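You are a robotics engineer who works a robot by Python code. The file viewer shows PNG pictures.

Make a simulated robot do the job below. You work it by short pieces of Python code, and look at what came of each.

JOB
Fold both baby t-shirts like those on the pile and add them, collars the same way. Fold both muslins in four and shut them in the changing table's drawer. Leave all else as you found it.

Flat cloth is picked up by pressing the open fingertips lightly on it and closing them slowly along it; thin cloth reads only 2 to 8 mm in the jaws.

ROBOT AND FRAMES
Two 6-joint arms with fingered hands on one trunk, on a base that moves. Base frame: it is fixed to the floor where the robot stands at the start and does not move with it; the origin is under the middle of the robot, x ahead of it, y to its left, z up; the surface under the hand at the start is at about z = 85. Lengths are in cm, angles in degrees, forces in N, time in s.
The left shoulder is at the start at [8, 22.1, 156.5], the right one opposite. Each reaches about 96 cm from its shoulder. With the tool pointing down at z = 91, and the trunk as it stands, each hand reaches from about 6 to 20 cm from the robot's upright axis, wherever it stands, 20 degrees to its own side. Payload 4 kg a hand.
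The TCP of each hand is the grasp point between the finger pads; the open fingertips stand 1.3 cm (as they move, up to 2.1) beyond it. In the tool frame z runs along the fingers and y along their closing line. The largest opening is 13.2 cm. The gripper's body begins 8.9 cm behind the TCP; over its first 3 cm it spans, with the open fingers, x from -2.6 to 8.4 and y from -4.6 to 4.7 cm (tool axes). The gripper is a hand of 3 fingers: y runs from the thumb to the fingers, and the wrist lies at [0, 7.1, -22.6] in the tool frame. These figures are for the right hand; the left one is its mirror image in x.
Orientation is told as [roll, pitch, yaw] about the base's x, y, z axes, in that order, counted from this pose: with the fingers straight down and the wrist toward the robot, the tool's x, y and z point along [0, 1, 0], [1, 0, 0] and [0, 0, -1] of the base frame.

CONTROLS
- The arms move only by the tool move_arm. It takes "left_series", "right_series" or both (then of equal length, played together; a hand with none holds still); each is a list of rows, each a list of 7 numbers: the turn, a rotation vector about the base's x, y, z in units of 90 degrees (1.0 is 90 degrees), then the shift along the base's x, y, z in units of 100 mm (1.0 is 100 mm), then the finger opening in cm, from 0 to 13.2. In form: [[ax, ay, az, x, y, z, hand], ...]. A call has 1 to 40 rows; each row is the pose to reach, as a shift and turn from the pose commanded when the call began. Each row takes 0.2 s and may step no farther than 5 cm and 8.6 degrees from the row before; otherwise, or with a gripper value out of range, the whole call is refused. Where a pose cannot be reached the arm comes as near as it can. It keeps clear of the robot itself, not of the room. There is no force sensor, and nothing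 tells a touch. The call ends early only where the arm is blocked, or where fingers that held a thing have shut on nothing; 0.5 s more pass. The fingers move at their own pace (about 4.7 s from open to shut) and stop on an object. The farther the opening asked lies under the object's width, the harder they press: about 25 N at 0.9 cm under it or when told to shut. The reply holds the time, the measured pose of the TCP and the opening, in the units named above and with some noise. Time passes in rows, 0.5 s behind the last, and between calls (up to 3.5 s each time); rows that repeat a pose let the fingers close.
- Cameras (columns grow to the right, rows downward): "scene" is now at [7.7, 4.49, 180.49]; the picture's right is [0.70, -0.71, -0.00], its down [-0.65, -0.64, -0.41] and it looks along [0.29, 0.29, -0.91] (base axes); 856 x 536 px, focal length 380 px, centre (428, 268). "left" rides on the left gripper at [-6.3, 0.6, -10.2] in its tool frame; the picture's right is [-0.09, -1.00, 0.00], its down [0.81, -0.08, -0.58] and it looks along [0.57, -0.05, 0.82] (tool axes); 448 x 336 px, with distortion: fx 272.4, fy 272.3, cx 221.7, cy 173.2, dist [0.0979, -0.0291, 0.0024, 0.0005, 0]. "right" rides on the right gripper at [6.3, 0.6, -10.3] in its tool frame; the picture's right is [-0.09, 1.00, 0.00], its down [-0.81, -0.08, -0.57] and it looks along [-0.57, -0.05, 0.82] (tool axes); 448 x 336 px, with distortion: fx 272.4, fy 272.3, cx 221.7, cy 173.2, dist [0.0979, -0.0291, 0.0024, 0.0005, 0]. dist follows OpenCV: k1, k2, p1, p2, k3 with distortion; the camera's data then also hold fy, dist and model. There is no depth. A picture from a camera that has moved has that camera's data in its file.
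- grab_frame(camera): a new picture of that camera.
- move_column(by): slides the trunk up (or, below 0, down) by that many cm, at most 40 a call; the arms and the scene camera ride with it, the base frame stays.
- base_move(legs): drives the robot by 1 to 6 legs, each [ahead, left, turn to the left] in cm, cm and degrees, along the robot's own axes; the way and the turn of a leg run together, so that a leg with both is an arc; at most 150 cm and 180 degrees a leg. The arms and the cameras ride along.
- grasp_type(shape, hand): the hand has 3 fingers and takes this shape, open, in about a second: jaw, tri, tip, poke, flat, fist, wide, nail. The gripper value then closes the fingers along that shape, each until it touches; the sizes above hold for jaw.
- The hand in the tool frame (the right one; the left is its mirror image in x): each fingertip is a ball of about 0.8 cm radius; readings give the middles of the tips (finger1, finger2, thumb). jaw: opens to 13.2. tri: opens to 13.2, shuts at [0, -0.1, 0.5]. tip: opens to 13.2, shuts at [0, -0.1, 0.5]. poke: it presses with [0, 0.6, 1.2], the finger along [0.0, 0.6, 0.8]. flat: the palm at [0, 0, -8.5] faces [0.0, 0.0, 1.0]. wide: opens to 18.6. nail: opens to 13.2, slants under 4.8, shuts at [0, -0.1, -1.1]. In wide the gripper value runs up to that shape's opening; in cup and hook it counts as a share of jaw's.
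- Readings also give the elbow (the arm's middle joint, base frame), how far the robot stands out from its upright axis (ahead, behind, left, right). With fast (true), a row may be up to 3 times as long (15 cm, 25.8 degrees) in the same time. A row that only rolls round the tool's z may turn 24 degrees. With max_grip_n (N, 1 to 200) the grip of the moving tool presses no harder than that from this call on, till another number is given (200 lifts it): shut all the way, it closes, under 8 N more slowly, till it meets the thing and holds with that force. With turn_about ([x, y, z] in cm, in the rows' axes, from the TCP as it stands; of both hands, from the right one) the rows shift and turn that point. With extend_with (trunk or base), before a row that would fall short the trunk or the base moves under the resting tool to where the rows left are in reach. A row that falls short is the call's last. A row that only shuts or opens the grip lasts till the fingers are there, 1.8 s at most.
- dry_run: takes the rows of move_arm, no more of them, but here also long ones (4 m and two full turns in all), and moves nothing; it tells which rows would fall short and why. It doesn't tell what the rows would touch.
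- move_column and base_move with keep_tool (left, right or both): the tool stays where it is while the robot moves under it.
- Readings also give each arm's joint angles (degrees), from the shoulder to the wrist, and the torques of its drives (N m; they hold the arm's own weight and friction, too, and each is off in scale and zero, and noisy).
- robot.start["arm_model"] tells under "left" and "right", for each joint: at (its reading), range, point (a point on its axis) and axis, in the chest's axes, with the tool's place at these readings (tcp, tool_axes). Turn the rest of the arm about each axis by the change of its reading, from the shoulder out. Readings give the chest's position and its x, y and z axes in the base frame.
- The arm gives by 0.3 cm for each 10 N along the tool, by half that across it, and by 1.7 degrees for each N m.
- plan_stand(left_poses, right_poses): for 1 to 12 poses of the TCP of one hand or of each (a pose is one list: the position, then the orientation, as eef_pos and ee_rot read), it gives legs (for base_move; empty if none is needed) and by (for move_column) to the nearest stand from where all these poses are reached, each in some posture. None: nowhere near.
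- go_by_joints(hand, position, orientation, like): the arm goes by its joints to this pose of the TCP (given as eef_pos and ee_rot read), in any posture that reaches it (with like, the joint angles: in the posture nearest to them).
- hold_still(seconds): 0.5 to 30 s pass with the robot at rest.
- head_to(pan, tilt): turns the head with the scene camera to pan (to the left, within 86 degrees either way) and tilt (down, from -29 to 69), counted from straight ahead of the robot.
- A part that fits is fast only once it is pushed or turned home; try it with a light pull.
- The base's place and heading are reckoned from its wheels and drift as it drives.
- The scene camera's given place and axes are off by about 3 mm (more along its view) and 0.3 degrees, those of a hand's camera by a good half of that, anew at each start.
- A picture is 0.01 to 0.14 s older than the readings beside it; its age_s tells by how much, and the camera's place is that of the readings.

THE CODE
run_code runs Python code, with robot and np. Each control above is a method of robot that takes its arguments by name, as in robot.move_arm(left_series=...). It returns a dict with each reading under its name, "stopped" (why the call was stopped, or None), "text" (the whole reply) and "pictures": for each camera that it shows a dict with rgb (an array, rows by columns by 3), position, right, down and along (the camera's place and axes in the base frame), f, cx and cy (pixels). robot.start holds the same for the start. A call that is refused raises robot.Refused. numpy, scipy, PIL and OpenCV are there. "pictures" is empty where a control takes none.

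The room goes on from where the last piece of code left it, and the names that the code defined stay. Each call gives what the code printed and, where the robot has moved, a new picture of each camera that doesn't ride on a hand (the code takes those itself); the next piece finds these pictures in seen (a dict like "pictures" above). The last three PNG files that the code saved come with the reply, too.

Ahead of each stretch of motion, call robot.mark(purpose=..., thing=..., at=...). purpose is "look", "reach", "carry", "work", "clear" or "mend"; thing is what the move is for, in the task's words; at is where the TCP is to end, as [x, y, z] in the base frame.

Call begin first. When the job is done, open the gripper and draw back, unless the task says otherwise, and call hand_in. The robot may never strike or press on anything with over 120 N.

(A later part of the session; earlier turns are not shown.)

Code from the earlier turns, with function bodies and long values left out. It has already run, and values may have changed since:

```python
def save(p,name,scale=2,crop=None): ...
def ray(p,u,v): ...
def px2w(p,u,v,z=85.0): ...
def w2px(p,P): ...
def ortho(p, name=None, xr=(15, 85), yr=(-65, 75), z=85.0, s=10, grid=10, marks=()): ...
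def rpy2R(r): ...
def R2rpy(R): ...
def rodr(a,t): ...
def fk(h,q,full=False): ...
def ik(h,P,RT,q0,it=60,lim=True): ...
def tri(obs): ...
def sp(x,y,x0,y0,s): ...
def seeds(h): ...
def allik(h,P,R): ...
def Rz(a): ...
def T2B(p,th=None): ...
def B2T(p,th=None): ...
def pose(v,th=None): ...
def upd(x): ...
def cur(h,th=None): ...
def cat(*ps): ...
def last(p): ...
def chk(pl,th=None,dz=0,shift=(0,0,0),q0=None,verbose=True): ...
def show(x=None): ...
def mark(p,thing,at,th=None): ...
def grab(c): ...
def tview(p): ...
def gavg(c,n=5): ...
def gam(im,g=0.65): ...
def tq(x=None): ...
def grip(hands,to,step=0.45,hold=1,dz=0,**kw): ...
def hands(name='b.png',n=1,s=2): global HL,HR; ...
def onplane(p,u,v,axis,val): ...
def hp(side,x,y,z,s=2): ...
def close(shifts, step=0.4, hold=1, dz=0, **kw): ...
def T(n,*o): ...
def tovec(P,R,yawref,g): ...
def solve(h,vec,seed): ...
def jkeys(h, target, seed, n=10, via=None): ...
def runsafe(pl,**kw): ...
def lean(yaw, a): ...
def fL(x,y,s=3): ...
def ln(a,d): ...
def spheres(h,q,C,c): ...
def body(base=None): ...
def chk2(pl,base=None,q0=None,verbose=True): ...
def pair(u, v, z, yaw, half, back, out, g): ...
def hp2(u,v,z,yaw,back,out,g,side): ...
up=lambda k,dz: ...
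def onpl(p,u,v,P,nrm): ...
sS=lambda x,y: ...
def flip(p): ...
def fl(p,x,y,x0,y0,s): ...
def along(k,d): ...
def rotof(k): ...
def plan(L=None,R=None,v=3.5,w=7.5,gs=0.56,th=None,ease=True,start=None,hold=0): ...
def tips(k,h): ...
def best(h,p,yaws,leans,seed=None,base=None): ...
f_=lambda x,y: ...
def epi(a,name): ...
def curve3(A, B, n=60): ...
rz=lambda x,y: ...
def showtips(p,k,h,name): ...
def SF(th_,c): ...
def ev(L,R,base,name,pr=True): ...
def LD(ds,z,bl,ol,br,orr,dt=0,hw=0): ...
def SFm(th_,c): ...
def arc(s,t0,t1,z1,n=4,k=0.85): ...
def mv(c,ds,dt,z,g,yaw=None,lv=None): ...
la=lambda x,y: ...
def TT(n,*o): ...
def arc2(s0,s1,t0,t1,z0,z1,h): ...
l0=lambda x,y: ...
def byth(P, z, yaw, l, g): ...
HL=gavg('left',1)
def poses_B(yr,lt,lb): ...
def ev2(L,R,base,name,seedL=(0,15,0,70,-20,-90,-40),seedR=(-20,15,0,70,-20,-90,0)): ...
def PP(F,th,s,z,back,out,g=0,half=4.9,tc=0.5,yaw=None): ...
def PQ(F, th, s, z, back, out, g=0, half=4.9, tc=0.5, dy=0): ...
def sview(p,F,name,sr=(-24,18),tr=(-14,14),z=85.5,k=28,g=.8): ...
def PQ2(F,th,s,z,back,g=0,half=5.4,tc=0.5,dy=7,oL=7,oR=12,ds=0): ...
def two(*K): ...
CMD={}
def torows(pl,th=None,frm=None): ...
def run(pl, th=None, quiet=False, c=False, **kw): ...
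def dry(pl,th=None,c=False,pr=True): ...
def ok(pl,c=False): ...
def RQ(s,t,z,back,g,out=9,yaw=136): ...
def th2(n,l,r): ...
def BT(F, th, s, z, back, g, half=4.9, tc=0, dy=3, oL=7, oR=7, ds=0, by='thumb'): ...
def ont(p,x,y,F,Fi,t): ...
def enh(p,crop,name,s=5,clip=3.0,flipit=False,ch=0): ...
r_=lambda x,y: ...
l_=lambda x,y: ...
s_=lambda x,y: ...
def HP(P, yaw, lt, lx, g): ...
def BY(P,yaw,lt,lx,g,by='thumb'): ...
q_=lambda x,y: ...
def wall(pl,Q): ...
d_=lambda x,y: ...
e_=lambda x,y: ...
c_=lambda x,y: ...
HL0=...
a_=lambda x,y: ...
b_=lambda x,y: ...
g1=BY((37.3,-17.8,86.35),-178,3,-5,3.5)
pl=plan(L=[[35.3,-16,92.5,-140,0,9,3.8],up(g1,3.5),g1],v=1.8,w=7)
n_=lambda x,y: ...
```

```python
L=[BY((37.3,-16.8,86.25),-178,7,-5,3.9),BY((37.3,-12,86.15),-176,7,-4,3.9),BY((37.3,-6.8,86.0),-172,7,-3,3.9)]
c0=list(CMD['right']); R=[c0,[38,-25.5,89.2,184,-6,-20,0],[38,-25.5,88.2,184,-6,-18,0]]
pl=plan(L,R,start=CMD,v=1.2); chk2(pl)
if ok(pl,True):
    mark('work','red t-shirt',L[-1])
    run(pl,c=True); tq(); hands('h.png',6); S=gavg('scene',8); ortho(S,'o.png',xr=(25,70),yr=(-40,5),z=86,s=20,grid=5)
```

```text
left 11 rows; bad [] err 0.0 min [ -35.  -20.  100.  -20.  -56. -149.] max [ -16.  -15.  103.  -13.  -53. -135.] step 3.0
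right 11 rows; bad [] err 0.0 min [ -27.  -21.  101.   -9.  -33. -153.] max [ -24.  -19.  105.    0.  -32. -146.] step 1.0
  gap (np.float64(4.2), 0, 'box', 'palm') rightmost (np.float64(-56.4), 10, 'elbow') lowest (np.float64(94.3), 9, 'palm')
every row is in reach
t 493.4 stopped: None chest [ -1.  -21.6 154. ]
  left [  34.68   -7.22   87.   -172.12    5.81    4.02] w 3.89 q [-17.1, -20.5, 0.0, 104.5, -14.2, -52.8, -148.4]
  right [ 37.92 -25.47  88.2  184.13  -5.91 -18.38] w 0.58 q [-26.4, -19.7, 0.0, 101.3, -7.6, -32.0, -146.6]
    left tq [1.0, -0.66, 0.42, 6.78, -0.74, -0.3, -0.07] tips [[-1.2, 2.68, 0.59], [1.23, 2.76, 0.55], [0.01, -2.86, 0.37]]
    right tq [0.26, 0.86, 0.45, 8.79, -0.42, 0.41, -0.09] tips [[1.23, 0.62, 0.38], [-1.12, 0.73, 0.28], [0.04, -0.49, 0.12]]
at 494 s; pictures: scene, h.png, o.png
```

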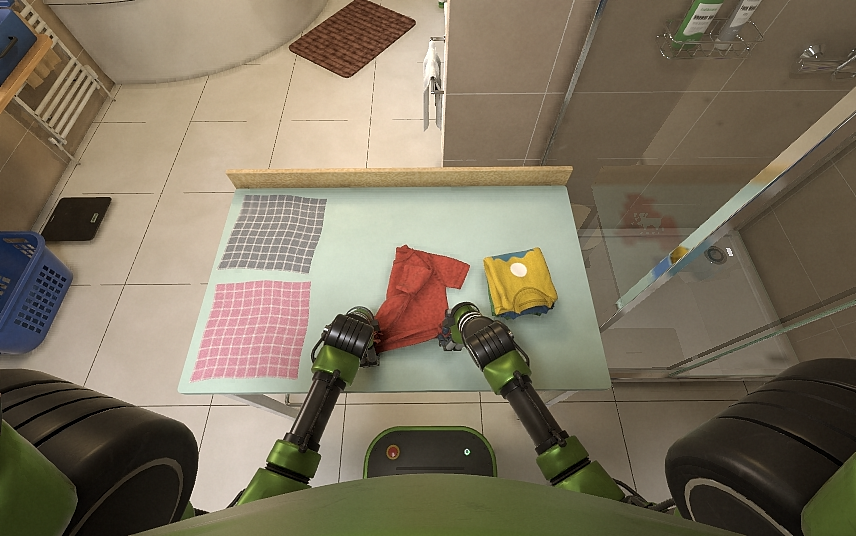

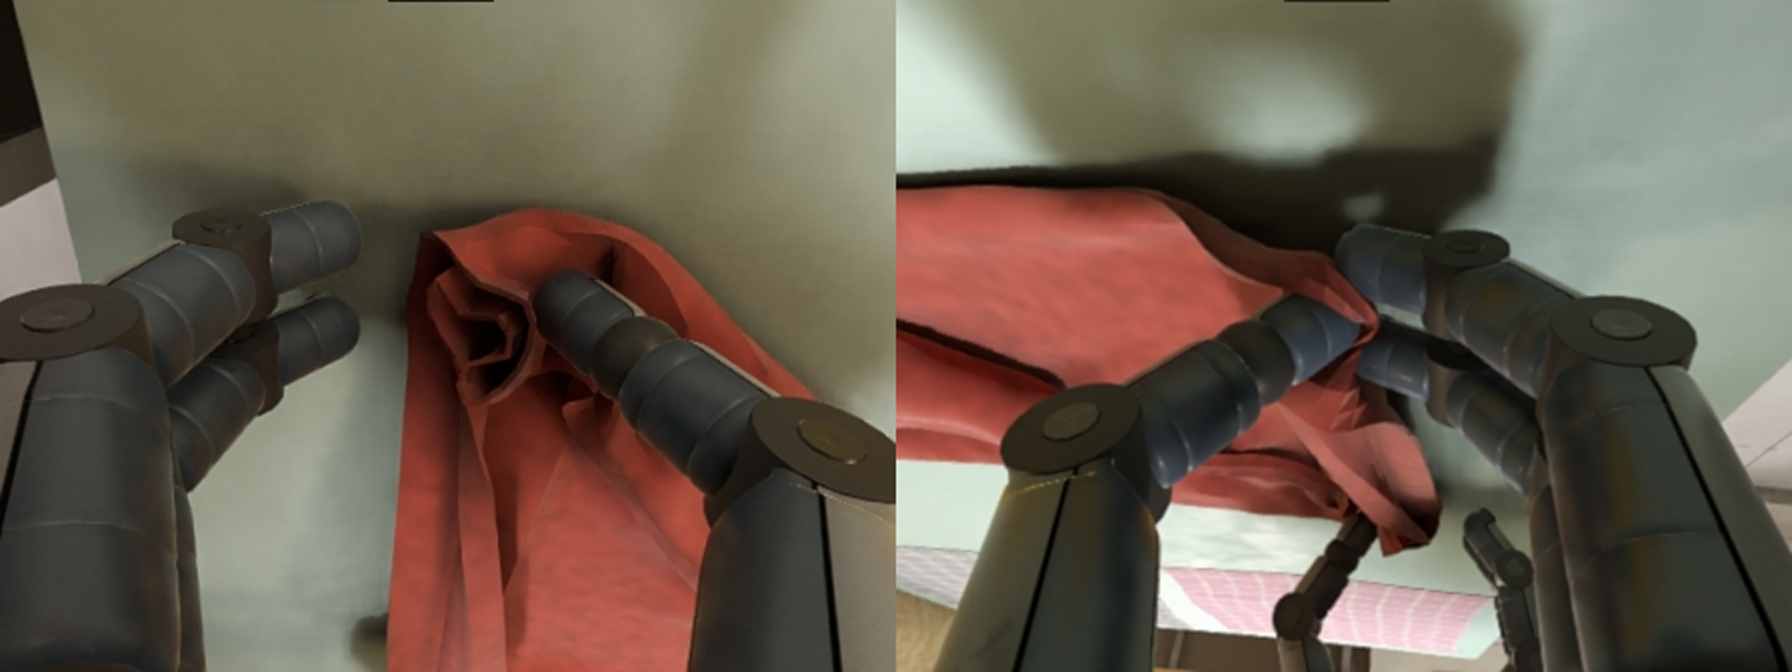

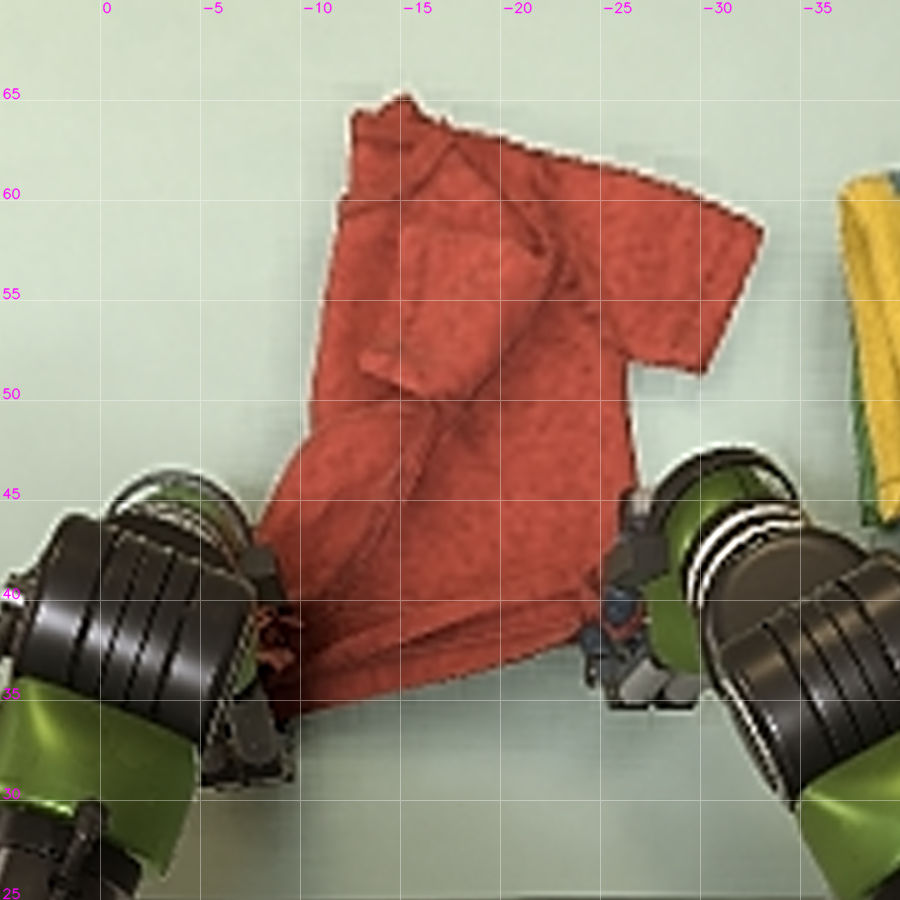

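```python
L=[BY((37.3,-6.0,87.4),-172,7,-3,3.9),BY((37.0,-3.5,88.3),-170,5,-3,3.9),BY((37.5,-3,91.5),-165,2,-5,4.2)]
pl=plan(L,start=CMD,v=1.3); chk2(pl)
mark('work','red t-shirt',L[-1])
run(pl,c=True); hands('h.png',12); enh(HL,(100,60,400,336),'a.png',4); S=gavg('scene',8); ortho(S,'o.png',xr=(25,70),yr=(-40,5),z=86,s=20,grid=5)
```

```text
left 8 rows; bad [] err 0.0 min [ -16.  -25.  104.  -14.  -55. -155.] max [ -10.  -20.  115.  -11.  -53. -149.] step 2.0
  gap (np.float64(12.0), 0, 'wrist', 'wrist') rightmost (np.float64(-56.6), 0, 'elbow') lowest (np.float64(94.5), 7, 'cam')
t 495.5 stopped: None chest [ -1.  -21.5 154. ]
  left [  34.62   -3.73   92.02 -165.02    0.6     5.13] w 4.0 q [-10.9, -25.7, 0.0, 115.7, -15.1, -54.3, -147.5]
  right [ 37.95 -25.48  88.22 184.12  -5.92 -18.28] w 0.58 q [-26.3, -19.7, 0.0, 101.4, -7.6, -32.0, -146.6]
at 495 s; pictures: scene, h.png, a.png, o.png
```

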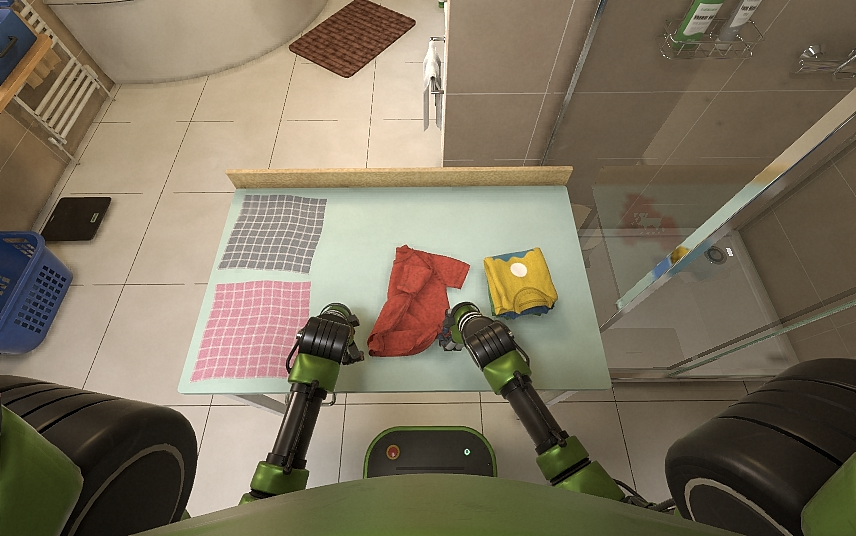

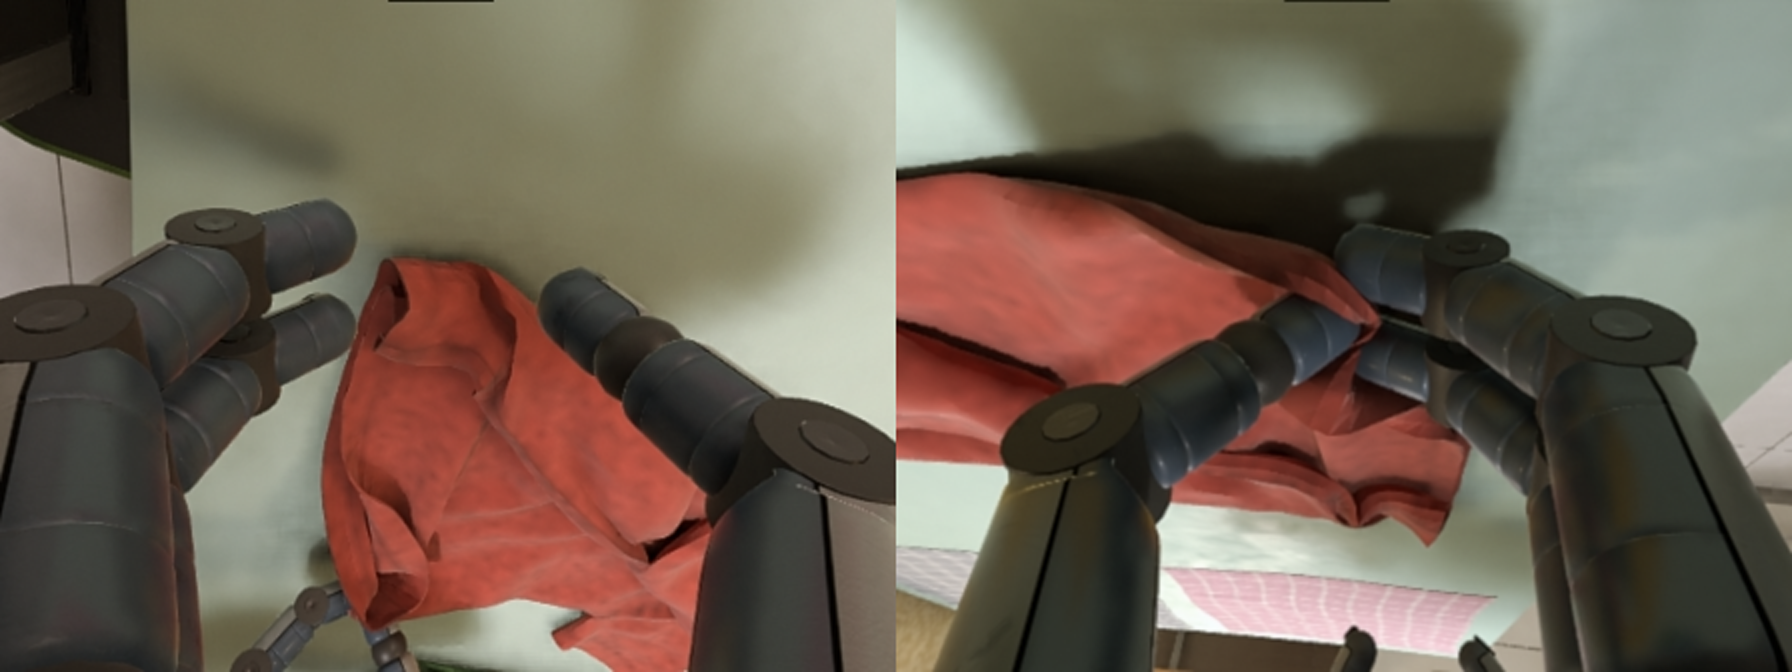

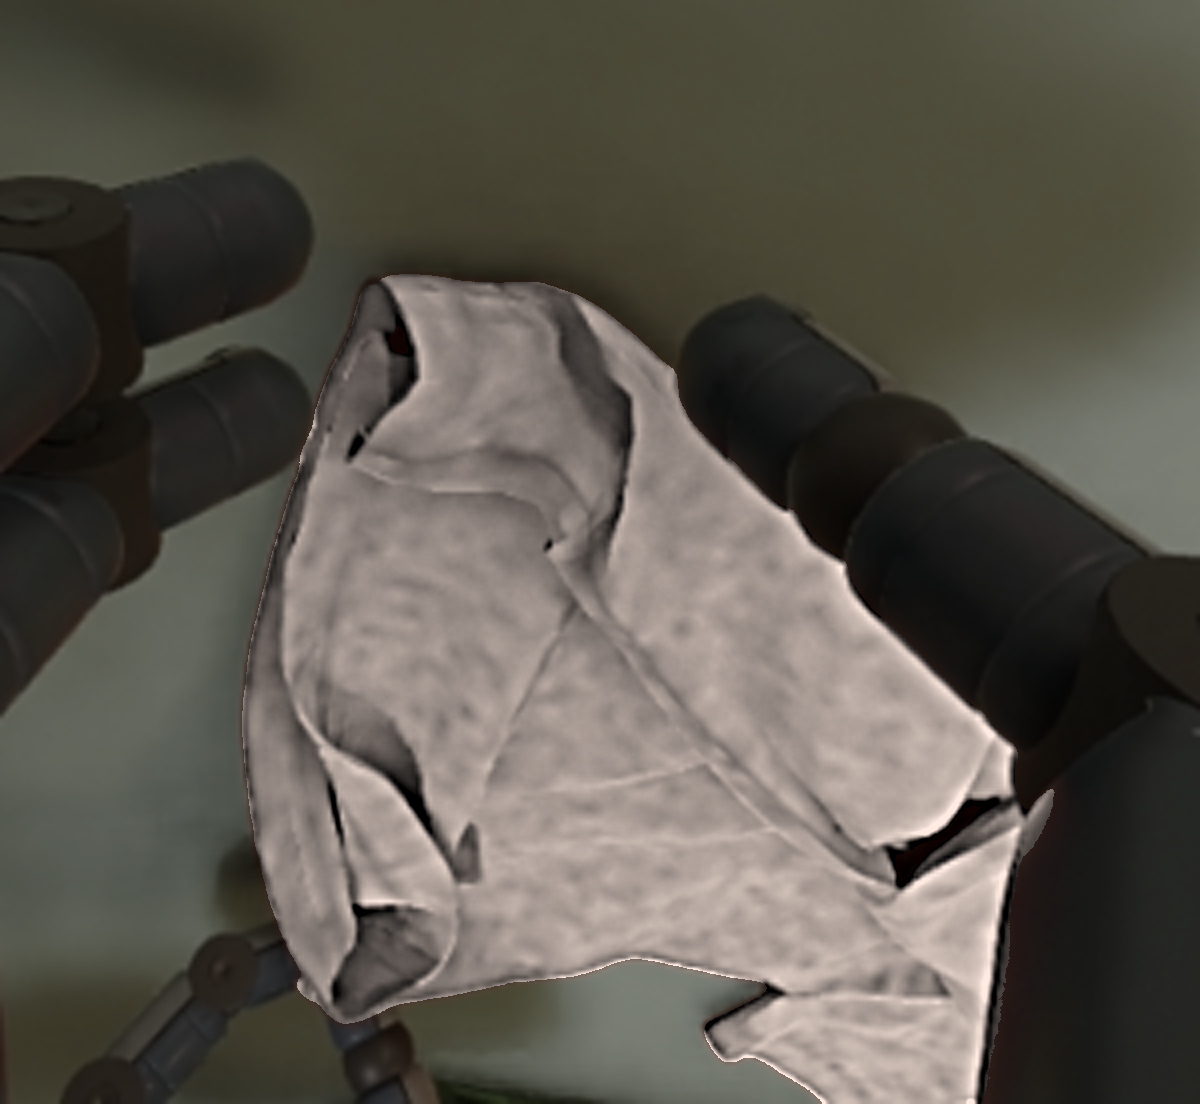

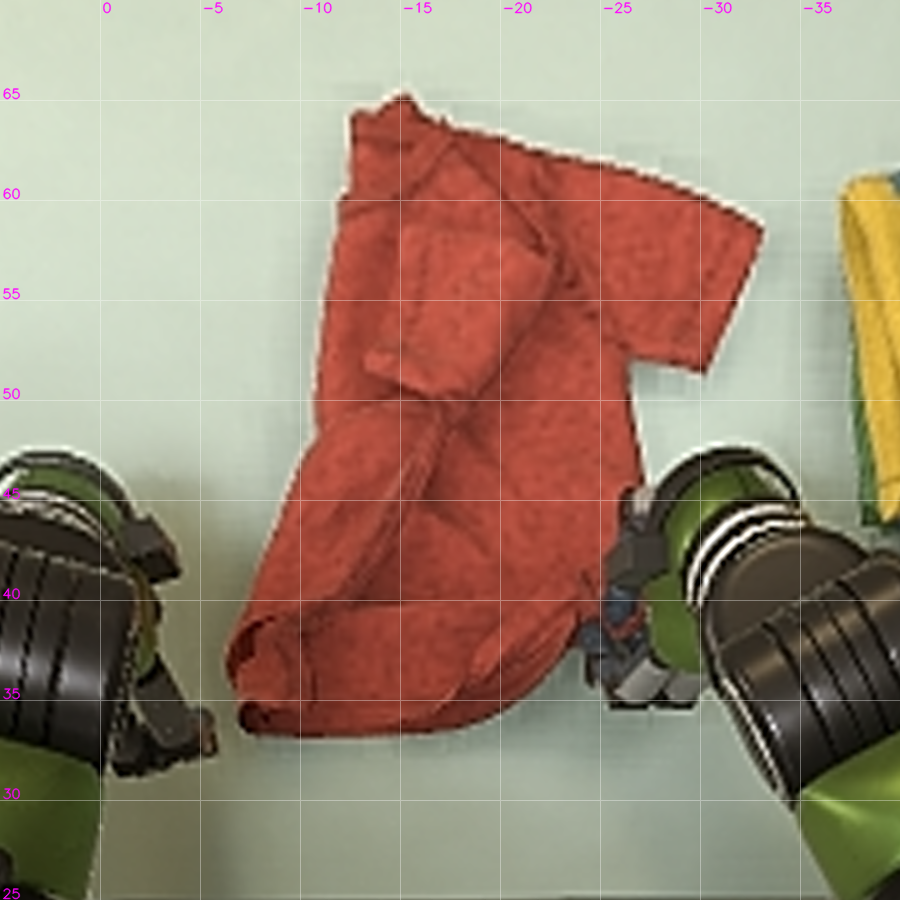

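```python
HL0=HL
pl=plan(L=[[36.2,-8,90.5,-100,0,3,5]],v=2,w=7); chk2(pl)
mark('reach','red t-shirt',[36,-7,86.3])
run(pl); hands('h.png',16); p=dict(HL); enh(p,(100,30,350,280),'a.png',5)
```

```text
left 11 rows; bad [] err 0.0 min [ -26.  -25.  101.  -37. -100. -142.] max [-12. -10. 115. -18. -56. -77.] step 10.0
  gap (np.float64(6.7), 10, 'wrist', 'wrist') rightmost (np.float64(-56.5), 10, 'elbow') lowest (np.float64(94.5), 0, 'cam')
t 498.1 stopped: None chest [ -0.9 -21.6 154. ]
  left [  36.26   -7.97   90.49 -100.18   -0.18    2.98] w 4.79 q [-27.0, -10.3, 0.0, 101.7, -36.2, -100.7, -76.7]
  right [ 37.98 -25.5   88.2  184.12  -5.92 -18.28] w 0.58 q [-26.3, -19.7, 0.0, 101.4, -7.7, -32.0, -146.6]
at 498 s; pictures: scene, h.png, a.png
```

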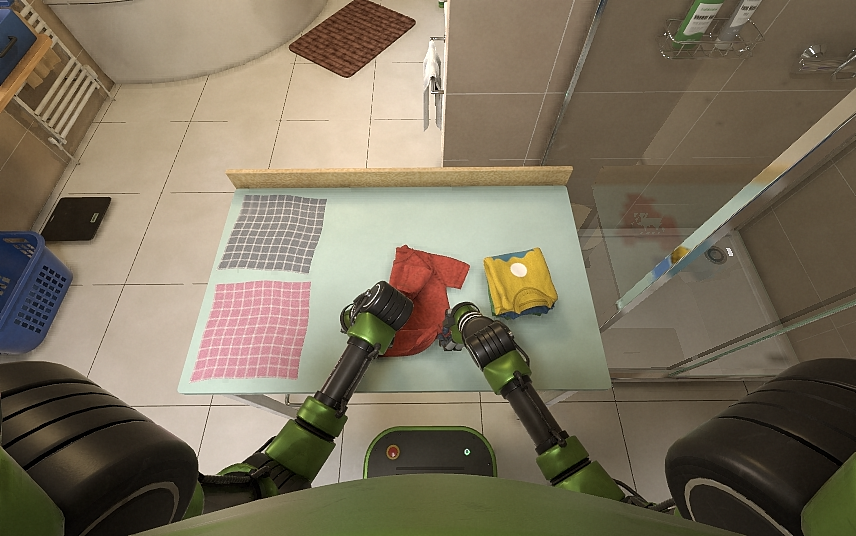

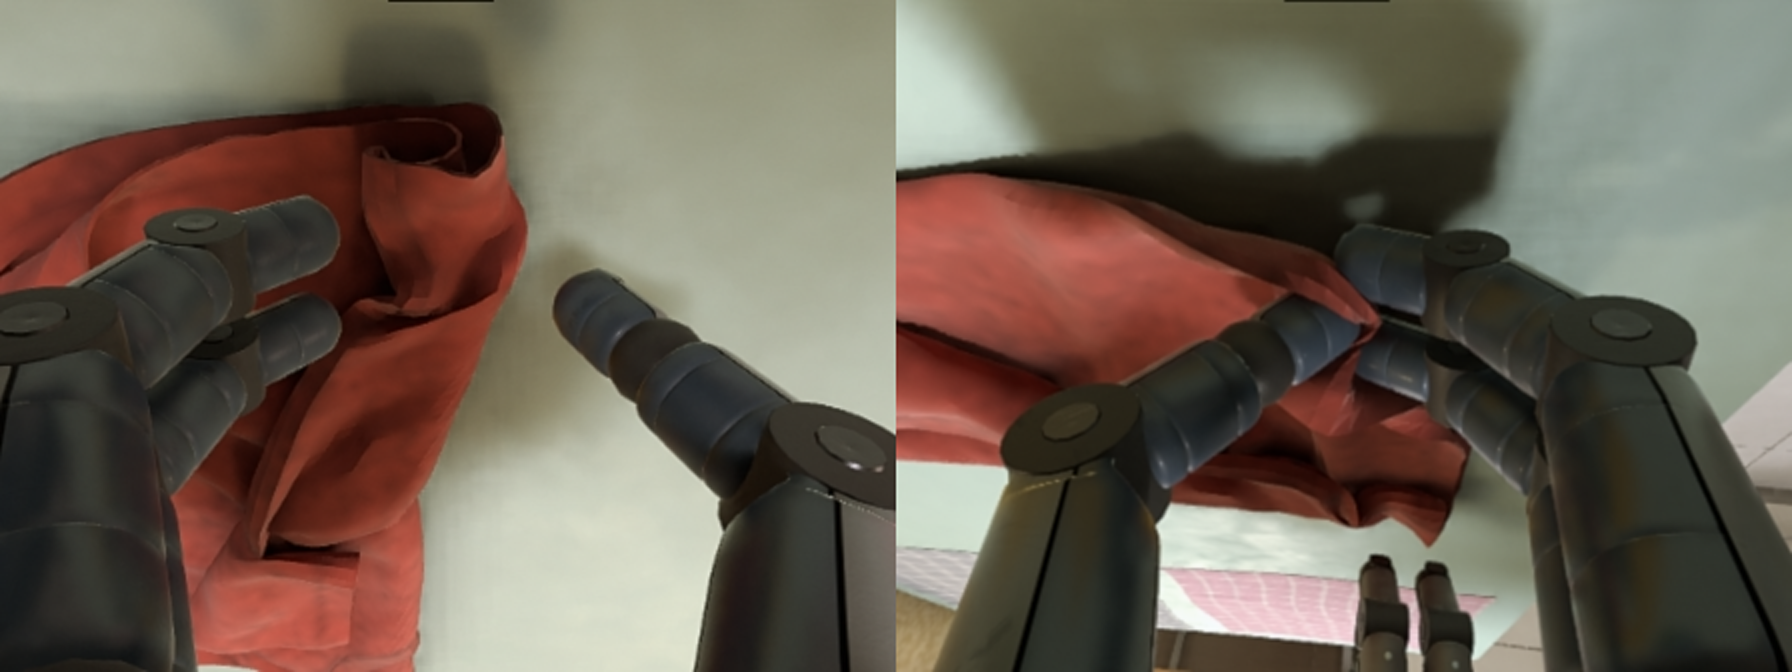

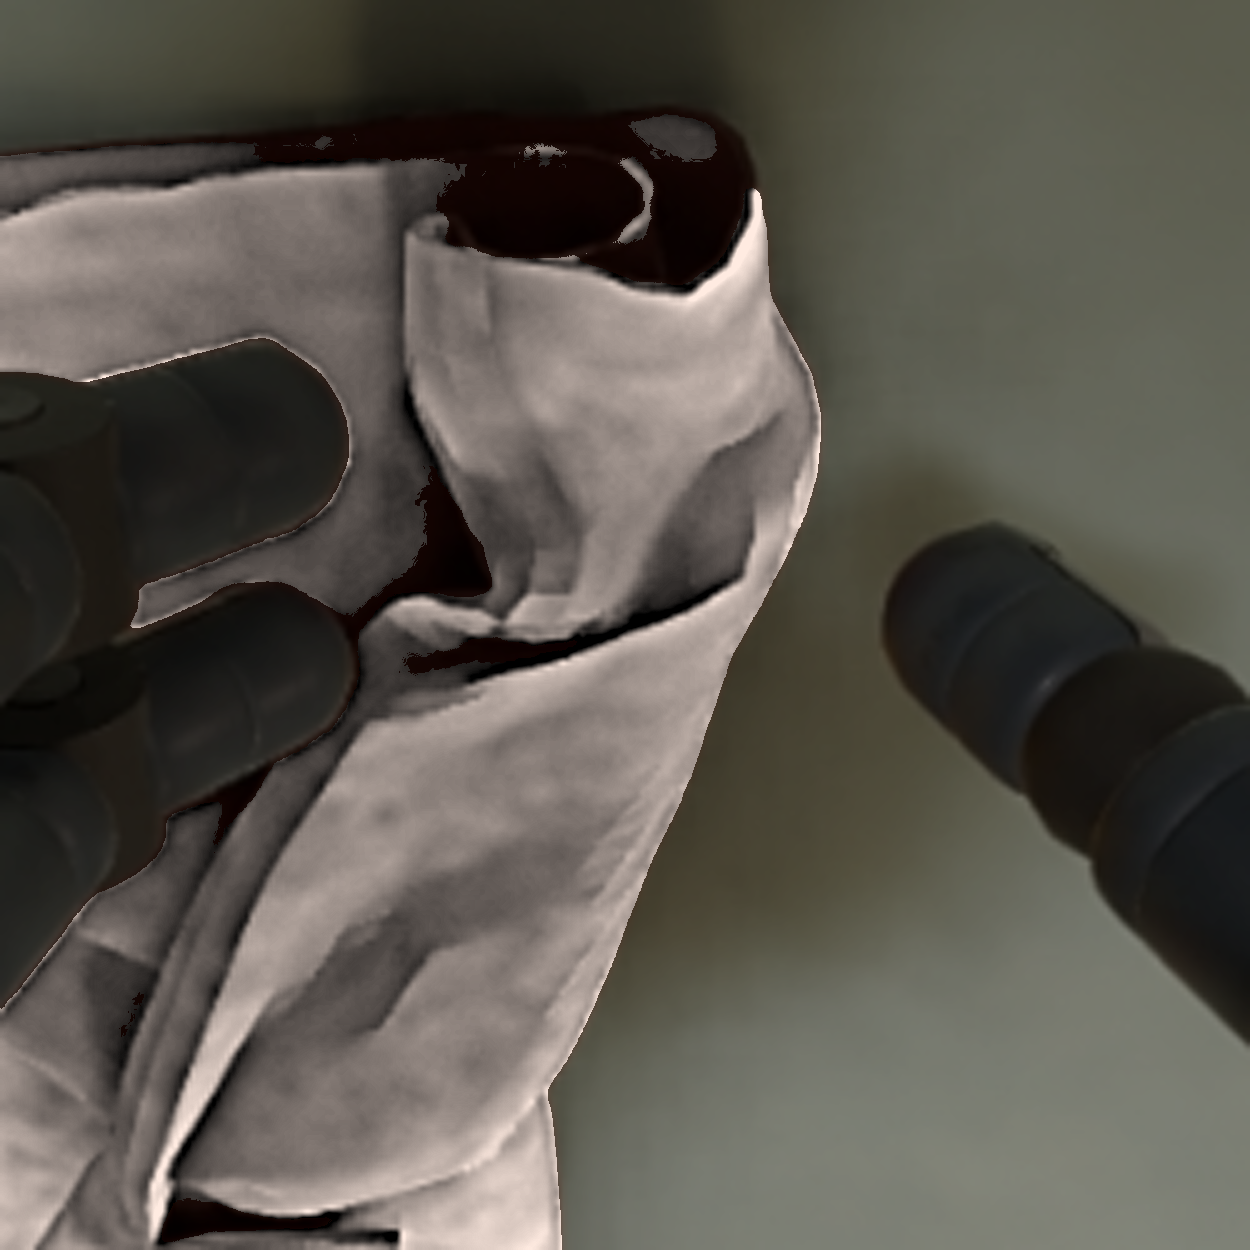

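```python
a_=lambda x,y:(HL0,*sp(x,y,100,60,4)); b_=lambda x,y:(HL,*sp(x,y,100,30,5))
T('corner',a_(351,459),b_(412,228)); T('hem top',a_(418,380),b_(690,292)); T('fold',a_(385,277),b_(757,192)); T('kink',a_(550,546),b_(400,598)); T('ridge',a_(633,400),b_(745,578))
print('lip'); curve3([b_(405,300),b_(408,390),b_(450,490),b_(490,580)],[a_(351,459),a_(400,482),a_(450,490),a_(500,492),a_(535,505),a_(553,530)])
print('L2 hem'); curve3([b_(380,165),b_(200,180)],[a_(350,350),a_(322,430),a_(300,520),a_(283,600),a_(285,670)])
```

```text
corner [ 33.9 -10.   86.5] [array([-1.4, -1.1]), array([-0.3,  2.6])]
hem top [34.4 -7.2 87.5] [array([-1.2, -1. ]), array([-0.4,  2.1])]
fold [33.6 -6.4 86.2] [array([1.4, 1.3]), array([ 0.7, -2.7])]
kink [ 38.3 -11.   86.2] [array([-0.4, -0.5]), array([-0.2,  0.8])]
ridge [38.  -6.7 86.7] [array([-1.2, -1.2]), array([-0.4,  1.9])]
lip
[ 34.5 -10.2  86.5] 0.6 0.5
[ 35.5 -10.4  86.3] 0.0 1.5
[ 36.8 -10.1  86.2] 0.2 2.9
[37.6 -9.7 87. ] 0.2 4.4
L2 hem
[ 33.4 -10.4  85.4] 0.1 0.9
[ 33.5 -12.6  84.8] 0.5 1.6
at 498 s; pictures: none, as the robot has not moved
```

```python
g1=BY((36.1,-4.9,86.1),-96,1,0,5.2); print(tips(g1,'left'))
ks=[BY((36.1,-5.0,86.1),-96,1,0,3.0),BY((36.1,-5.5,86.5),-96,0,0,1.3),BY((36.1,-5.9,86.9),-96,0,0,0)]
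p1=plan(L=[g1],v=1.5); p2=plan(L=ks,start=last(p1),gs=0.4,ease=False,hold=1); chk2(cat(p1,p2))
mark('reach','red t-shirt',ks[-1])
run(p1); HLa=gavg('left',2); run(p2,c=True,max_grip_n=18); hands('h.png',4); save(gam(HLa['rgb'],.7),'a.png',2)
```

```text
[[ 36.6 -11.8  86.1]
 [ 34.2 -11.6  86.1]
 [ 36.1  -4.9  86.1]]
left 19 rows; bad [] err 0.0 min [ -28.  -10.   92.  -38. -100.  -76.] max [-26.  -8. 100. -36. -98. -69.] step 3.0
  gap (np.float64(4.0), 3, 'wrist', 'box') rightmost (np.float64(-56.5), 18, 'elbow') lowest (np.float64(94.2), 4, 'palm')
t 499.3 stopped: None chest [ -0.9 -21.6 154. ]
  left [ 35.76  -8.37  86.6  -95.9    0.29   0.87] w 5.08 q [-28.9, -8.2, 0.0, 92.8, -36.1, -100.1, -68.4]
  right [ 37.98 -25.5   88.21 184.12  -5.92 -18.28] w 0.58 q [-26.3, -19.7, 0.0, 101.4, -7.7, -32.0, -146.6]
t 502.5 stopped: None chest [ -0.9 -21.6 154. ]
  left [ 36.04  -6.77  87.3  -95.8   -0.1    0.01] w 0.94 q [-26.8, -9.1, 0.0, 94.6, -37.6, -99.7, -70.6]
  right [ 37.98 -25.49  88.2  184.12  -5.92 -18.28] w 0.58 q [-26.3, -19.7, 0.0, 101.4, -7.6, -32.0, -146.6]
at 503 s; pictures: scene, h.png, a.png
```

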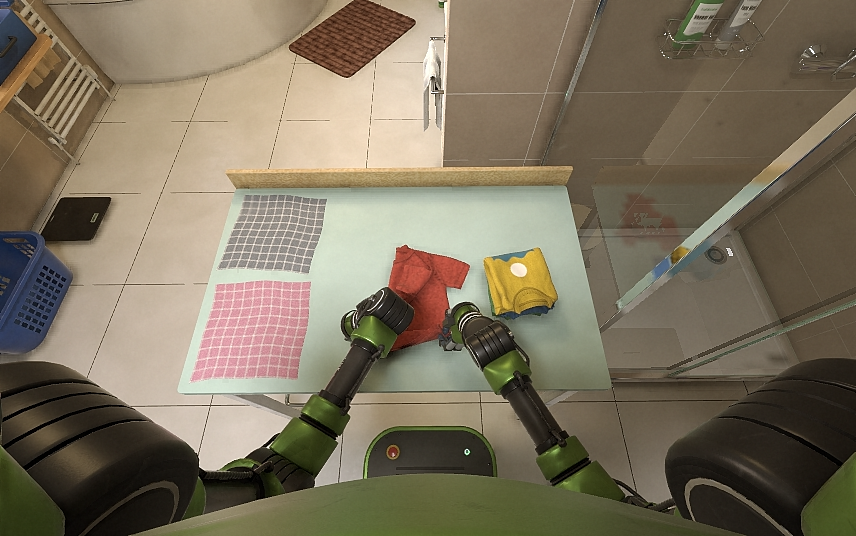

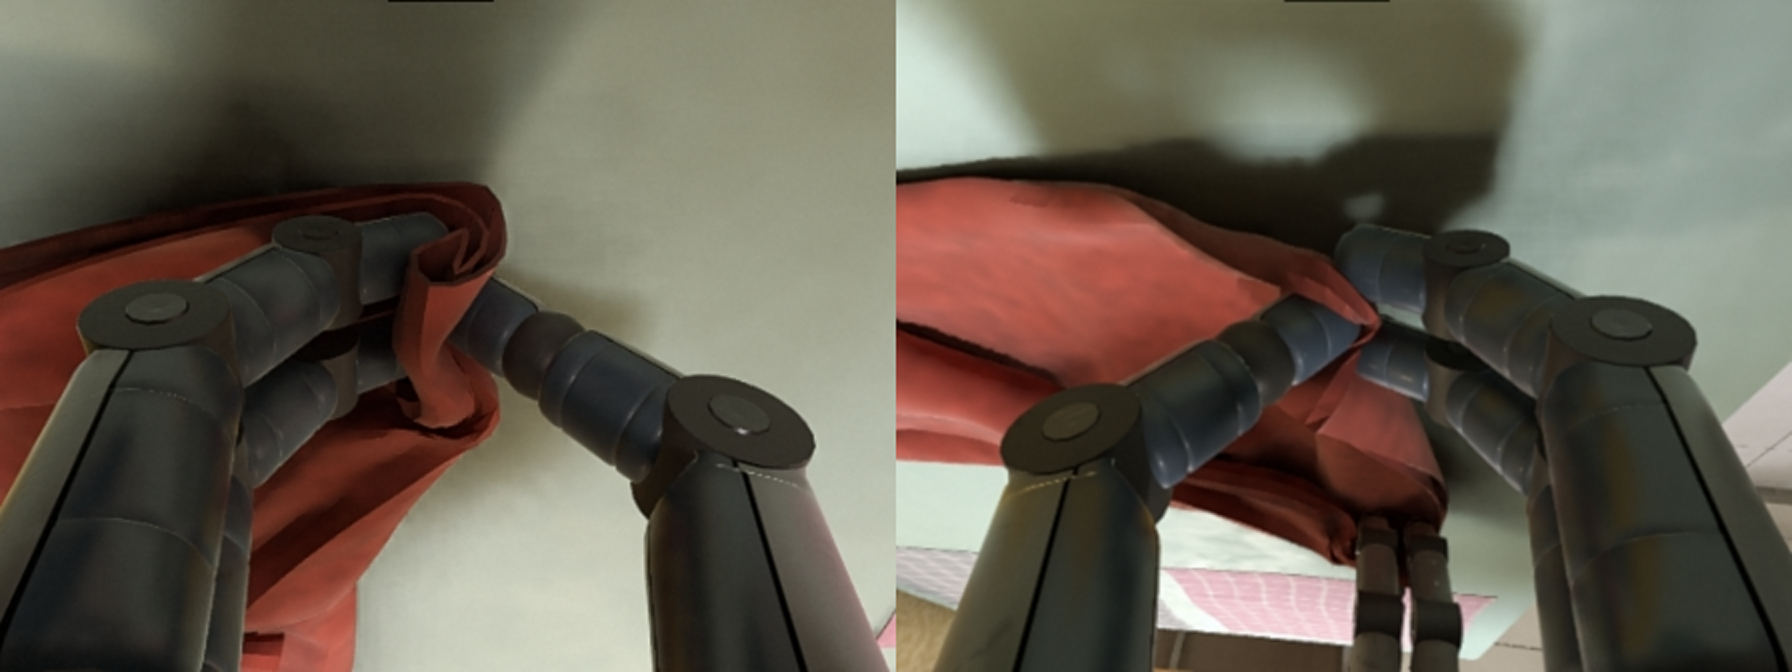

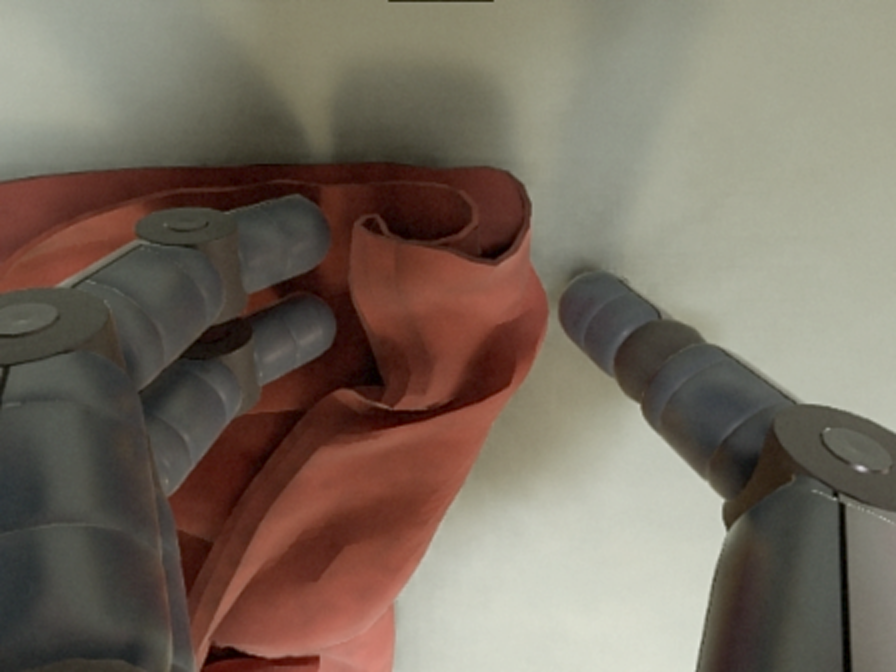

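```python
for n in ['aL','aR','cl','cr','GL','GRt','PL','PR','Lk','Rk','Lg','Rg','la','lb','AN','cT','l0','a1','a2']:
    v_=globals()[n]
    try: print(n,np.round(np.array(v_,float),1).tolist())
    except Exception as e: print(n,type(v_))
```

```text
aL [[30.0, -8.8, 87.1], [30.8, -7.1, 88.5], [31.9, -5.6, 88.3], [32.6, -4.7, 87.4]]
aR [[43.9, -24.8, 90.2], [47.9, -19.5, 93.3], [51.5, -14.7, 91.7], [53.3, -12.3, 88.4]]
cl [32.6, -4.7, 87.3, -127.2, 4.3, 9.1, 0.0]
cr [53.3, -12.3, 88.4, 47.1, -8.9, -8.8, 0.0]
GL [30.8, -11.0, 86.2, -127.0, 0.0, 0.0, 2.8]
GRt [41.5, -28.2, 86.4, 63.0, -4.5, -2.2, 3.4]
PL [30.5, -8.7, 94.0, -130.0, 0.0, 3.0, 2.8]
PR [41.5, -29.5, 93.0, 180.0, 0.0, -3.0, 3.4]
Lk [54.0, 6.0, 95.0, -145.0, 0.0, 46.0, 0.0]
Rk [39.2, -2.2, 86.2, 165.0, 0.0, 0.0, 3.4]
Lg [40.9, -23.5, 87.0, -145.0, -17.5, 2.4, 4.5]
Rg [51.4, -55.4, 92.1, -168.0, -47.0, -10.0, 4.2]
la <class 'function'>
lb 5.0
AN [42.1, -14.5, 86.6, 165.0, 7.7, -11.1, 2.4]
cT [40.3, -29.7]
l0 <class 'function'>
a1 [52.7, -18.6, 88.7]
a2 [48.9, -17.8, 87.8]
at 503 s; pictures: none, as the robot has not moved
```

```python
def HH(u,z,bl,br,ol=10,orr=18,vc=-14.6,hw=9.5,yl=-96,yr=190,du=0):
    return ([u-du,vc+hw,z,yl,-bl,ol,0],[u+du,vc-hw,z,yr,-br,-orr,0])
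K=[HH(39.5,94,3,6,4,18,vc=-15.8,du=.7),HH(47,106,14,8,10,20,vc=-15),HH(56,116,24,12,14,22),HH(62,121,28,14,16,24)]
pl=plan(*two(*K),start=CMD,v=3); Q=chk2(pl)
if ok(pl,True):
    mark('work','red t-shirt',[62,-14.6,121])
    run(pl,c=True); hands('h.png',3); S=gavg('scene',4); save(gam(S['rgb'],.8),'a.png',5,crop=(300,80,520,300))
```

```text
left 16 rows; bad [] err 0.0 min [ -25.   -9.   97.  -37. -106.  -93.] max [  -8.   21.  120.  -30. -100.  -73.] step 5.0
right 16 rows; bad [] err 0.0 min [ -26.  -19.  103.   -6.  -70. -166.] max [ -13.   19.  120.   12.  -34. -150.] step 8.0
  gap (np.float64(5.6), 0, 'wrist', 'box') rightmost (np.float64(-56.3), 0, 'elbow') lowest (np.float64(95.6), 0, 'cam')
every row is in reach
t 506.2 stopped: None chest [ -0.6 -21.5 154. ]
  left [ 62.    -5.1  120.98 -95.86 -27.82  16.  ] w 0.79 q [-8.5, 20.7, 0.0, 114.4, -30.0, -106.4, -92.9]
  right [ 62.08 -24.09 120.95 189.73 -14.18 -23.94] w 0.58 q [-12.9, 18.2, 0.0, 112.3, 11.6, -70.2, -166.2]
at 508 s; pictures: scene, h.png, a.png
```

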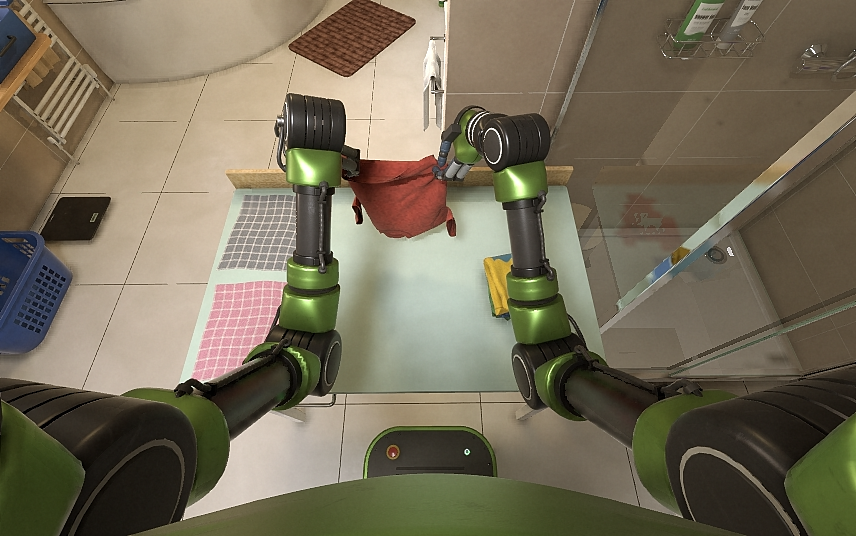

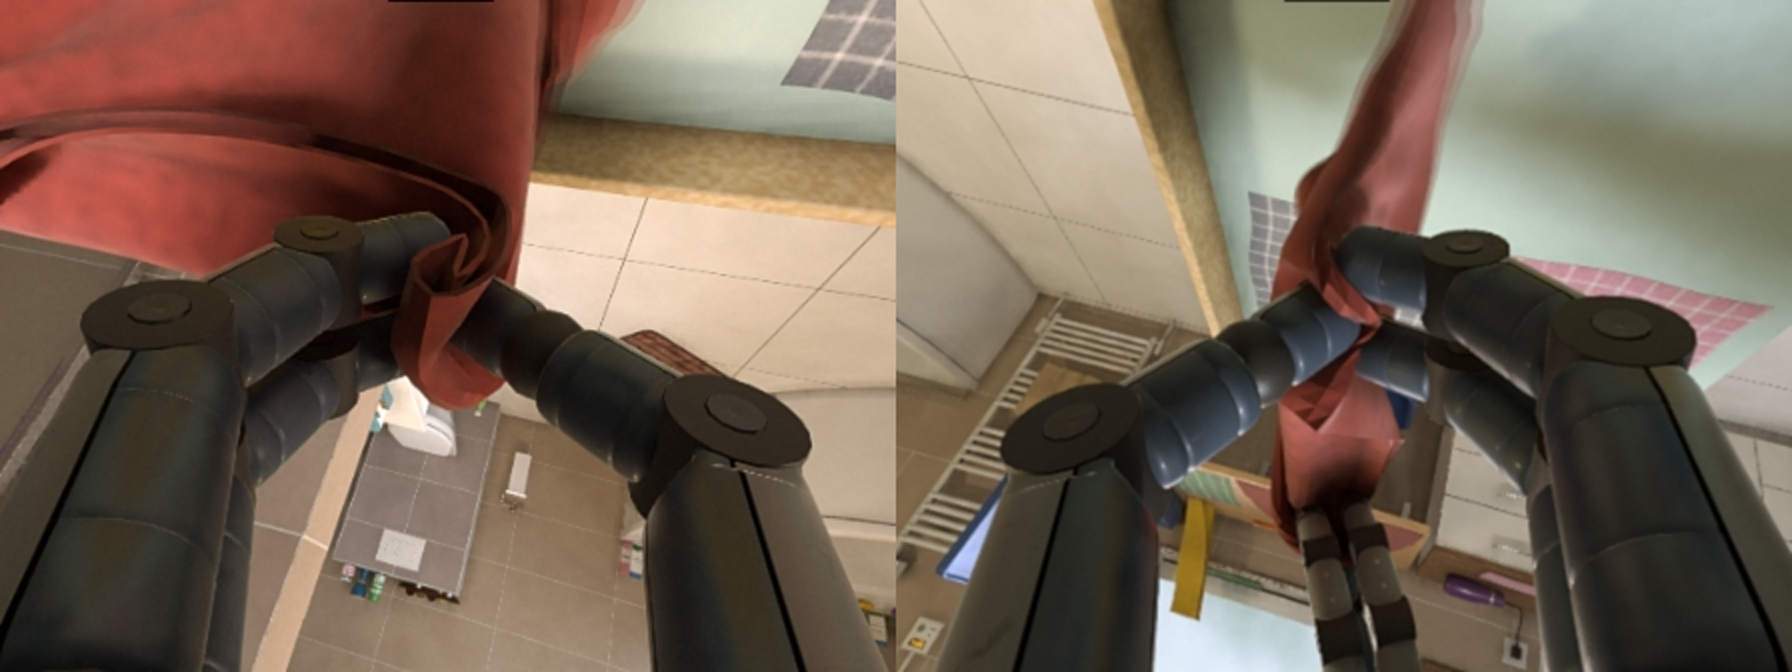

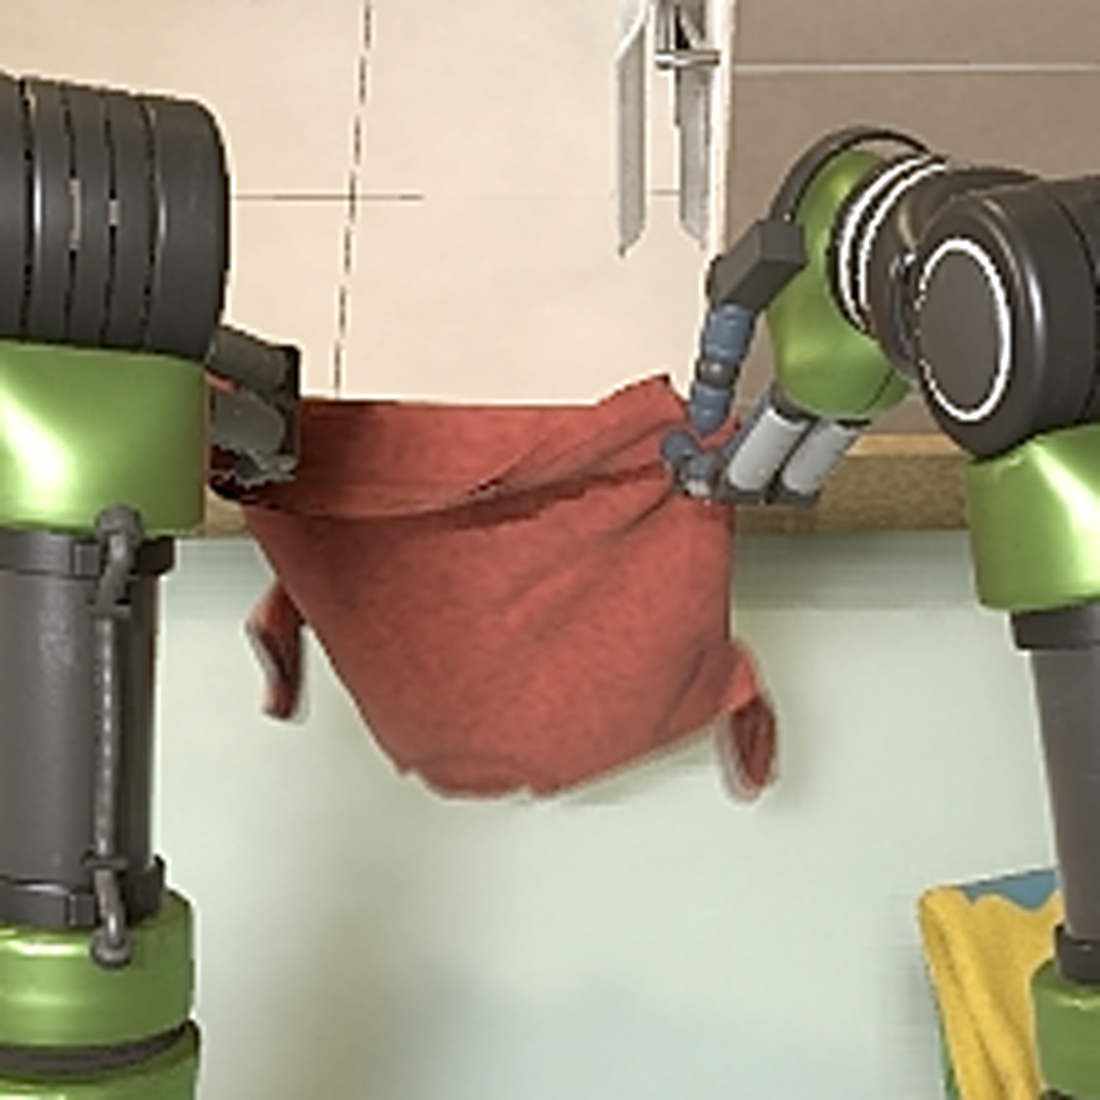

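```python
K=[HH(71,120,32,16,14,22,hw=9.7),HH(73,115.5,30,16,14,22,hw=9.7),HH(66,110.5,24,12,13,20,hw=9.7),HH(55,102,14,8,10,18,hw=9.7),HH(44,94,4,2,8,16,hw=9.7),HH(37,89.8,-2,-4,6,14,hw=9.7,yr=192)]
pl=plan(*two(*K),v=2.8); Q=chk2(pl)
if ok(pl):
    mark('work','red t-shirt',[37,-14.6,89.8])
    run(pl); hands('h.png',4); S=gavg('scene',8); ortho(S,'o.png',xr=(25,80),yr=(-42,12),z=85.5,s=18,grid=5)
```

```text
left 23 rows; bad [] err 0.0 min [ -18.  -10.   87.  -33. -104.  -92.] max [ -7.  30. 111. -30. -88. -81.] step 6.0
right 23 rows; bad [4, 5, 6] err 0.6 min [ -27.  -15.   84.    2.  -69. -172.] max [ -11.   29.  109.   14.  -47. -161.] step 6.0
  gap (np.float64(7.4), 22, 'wrist', 'box') rightmost (np.float64(-55.3), 22, 'elbow') lowest (np.float64(96.7), 22, 'cam')
every row is in reach
t 517.0 stopped: None chest [ -0.9 -21.5 154. ]
  left [ 37.02  -4.95  89.79 -95.87   1.91   5.94] w 0.79 q [-18.6, -9.8, 0.0, 100.5, -33.1, -98.7, -80.3]
  right [ 36.89 -24.38  89.87 191.94   4.27 -14.32] w 0.58 q [-26.4, -15.8, 0.0, 103.8, 2.8, -46.9, -161.4]
at 517 s; pictures: scene, h.png, o.png
```

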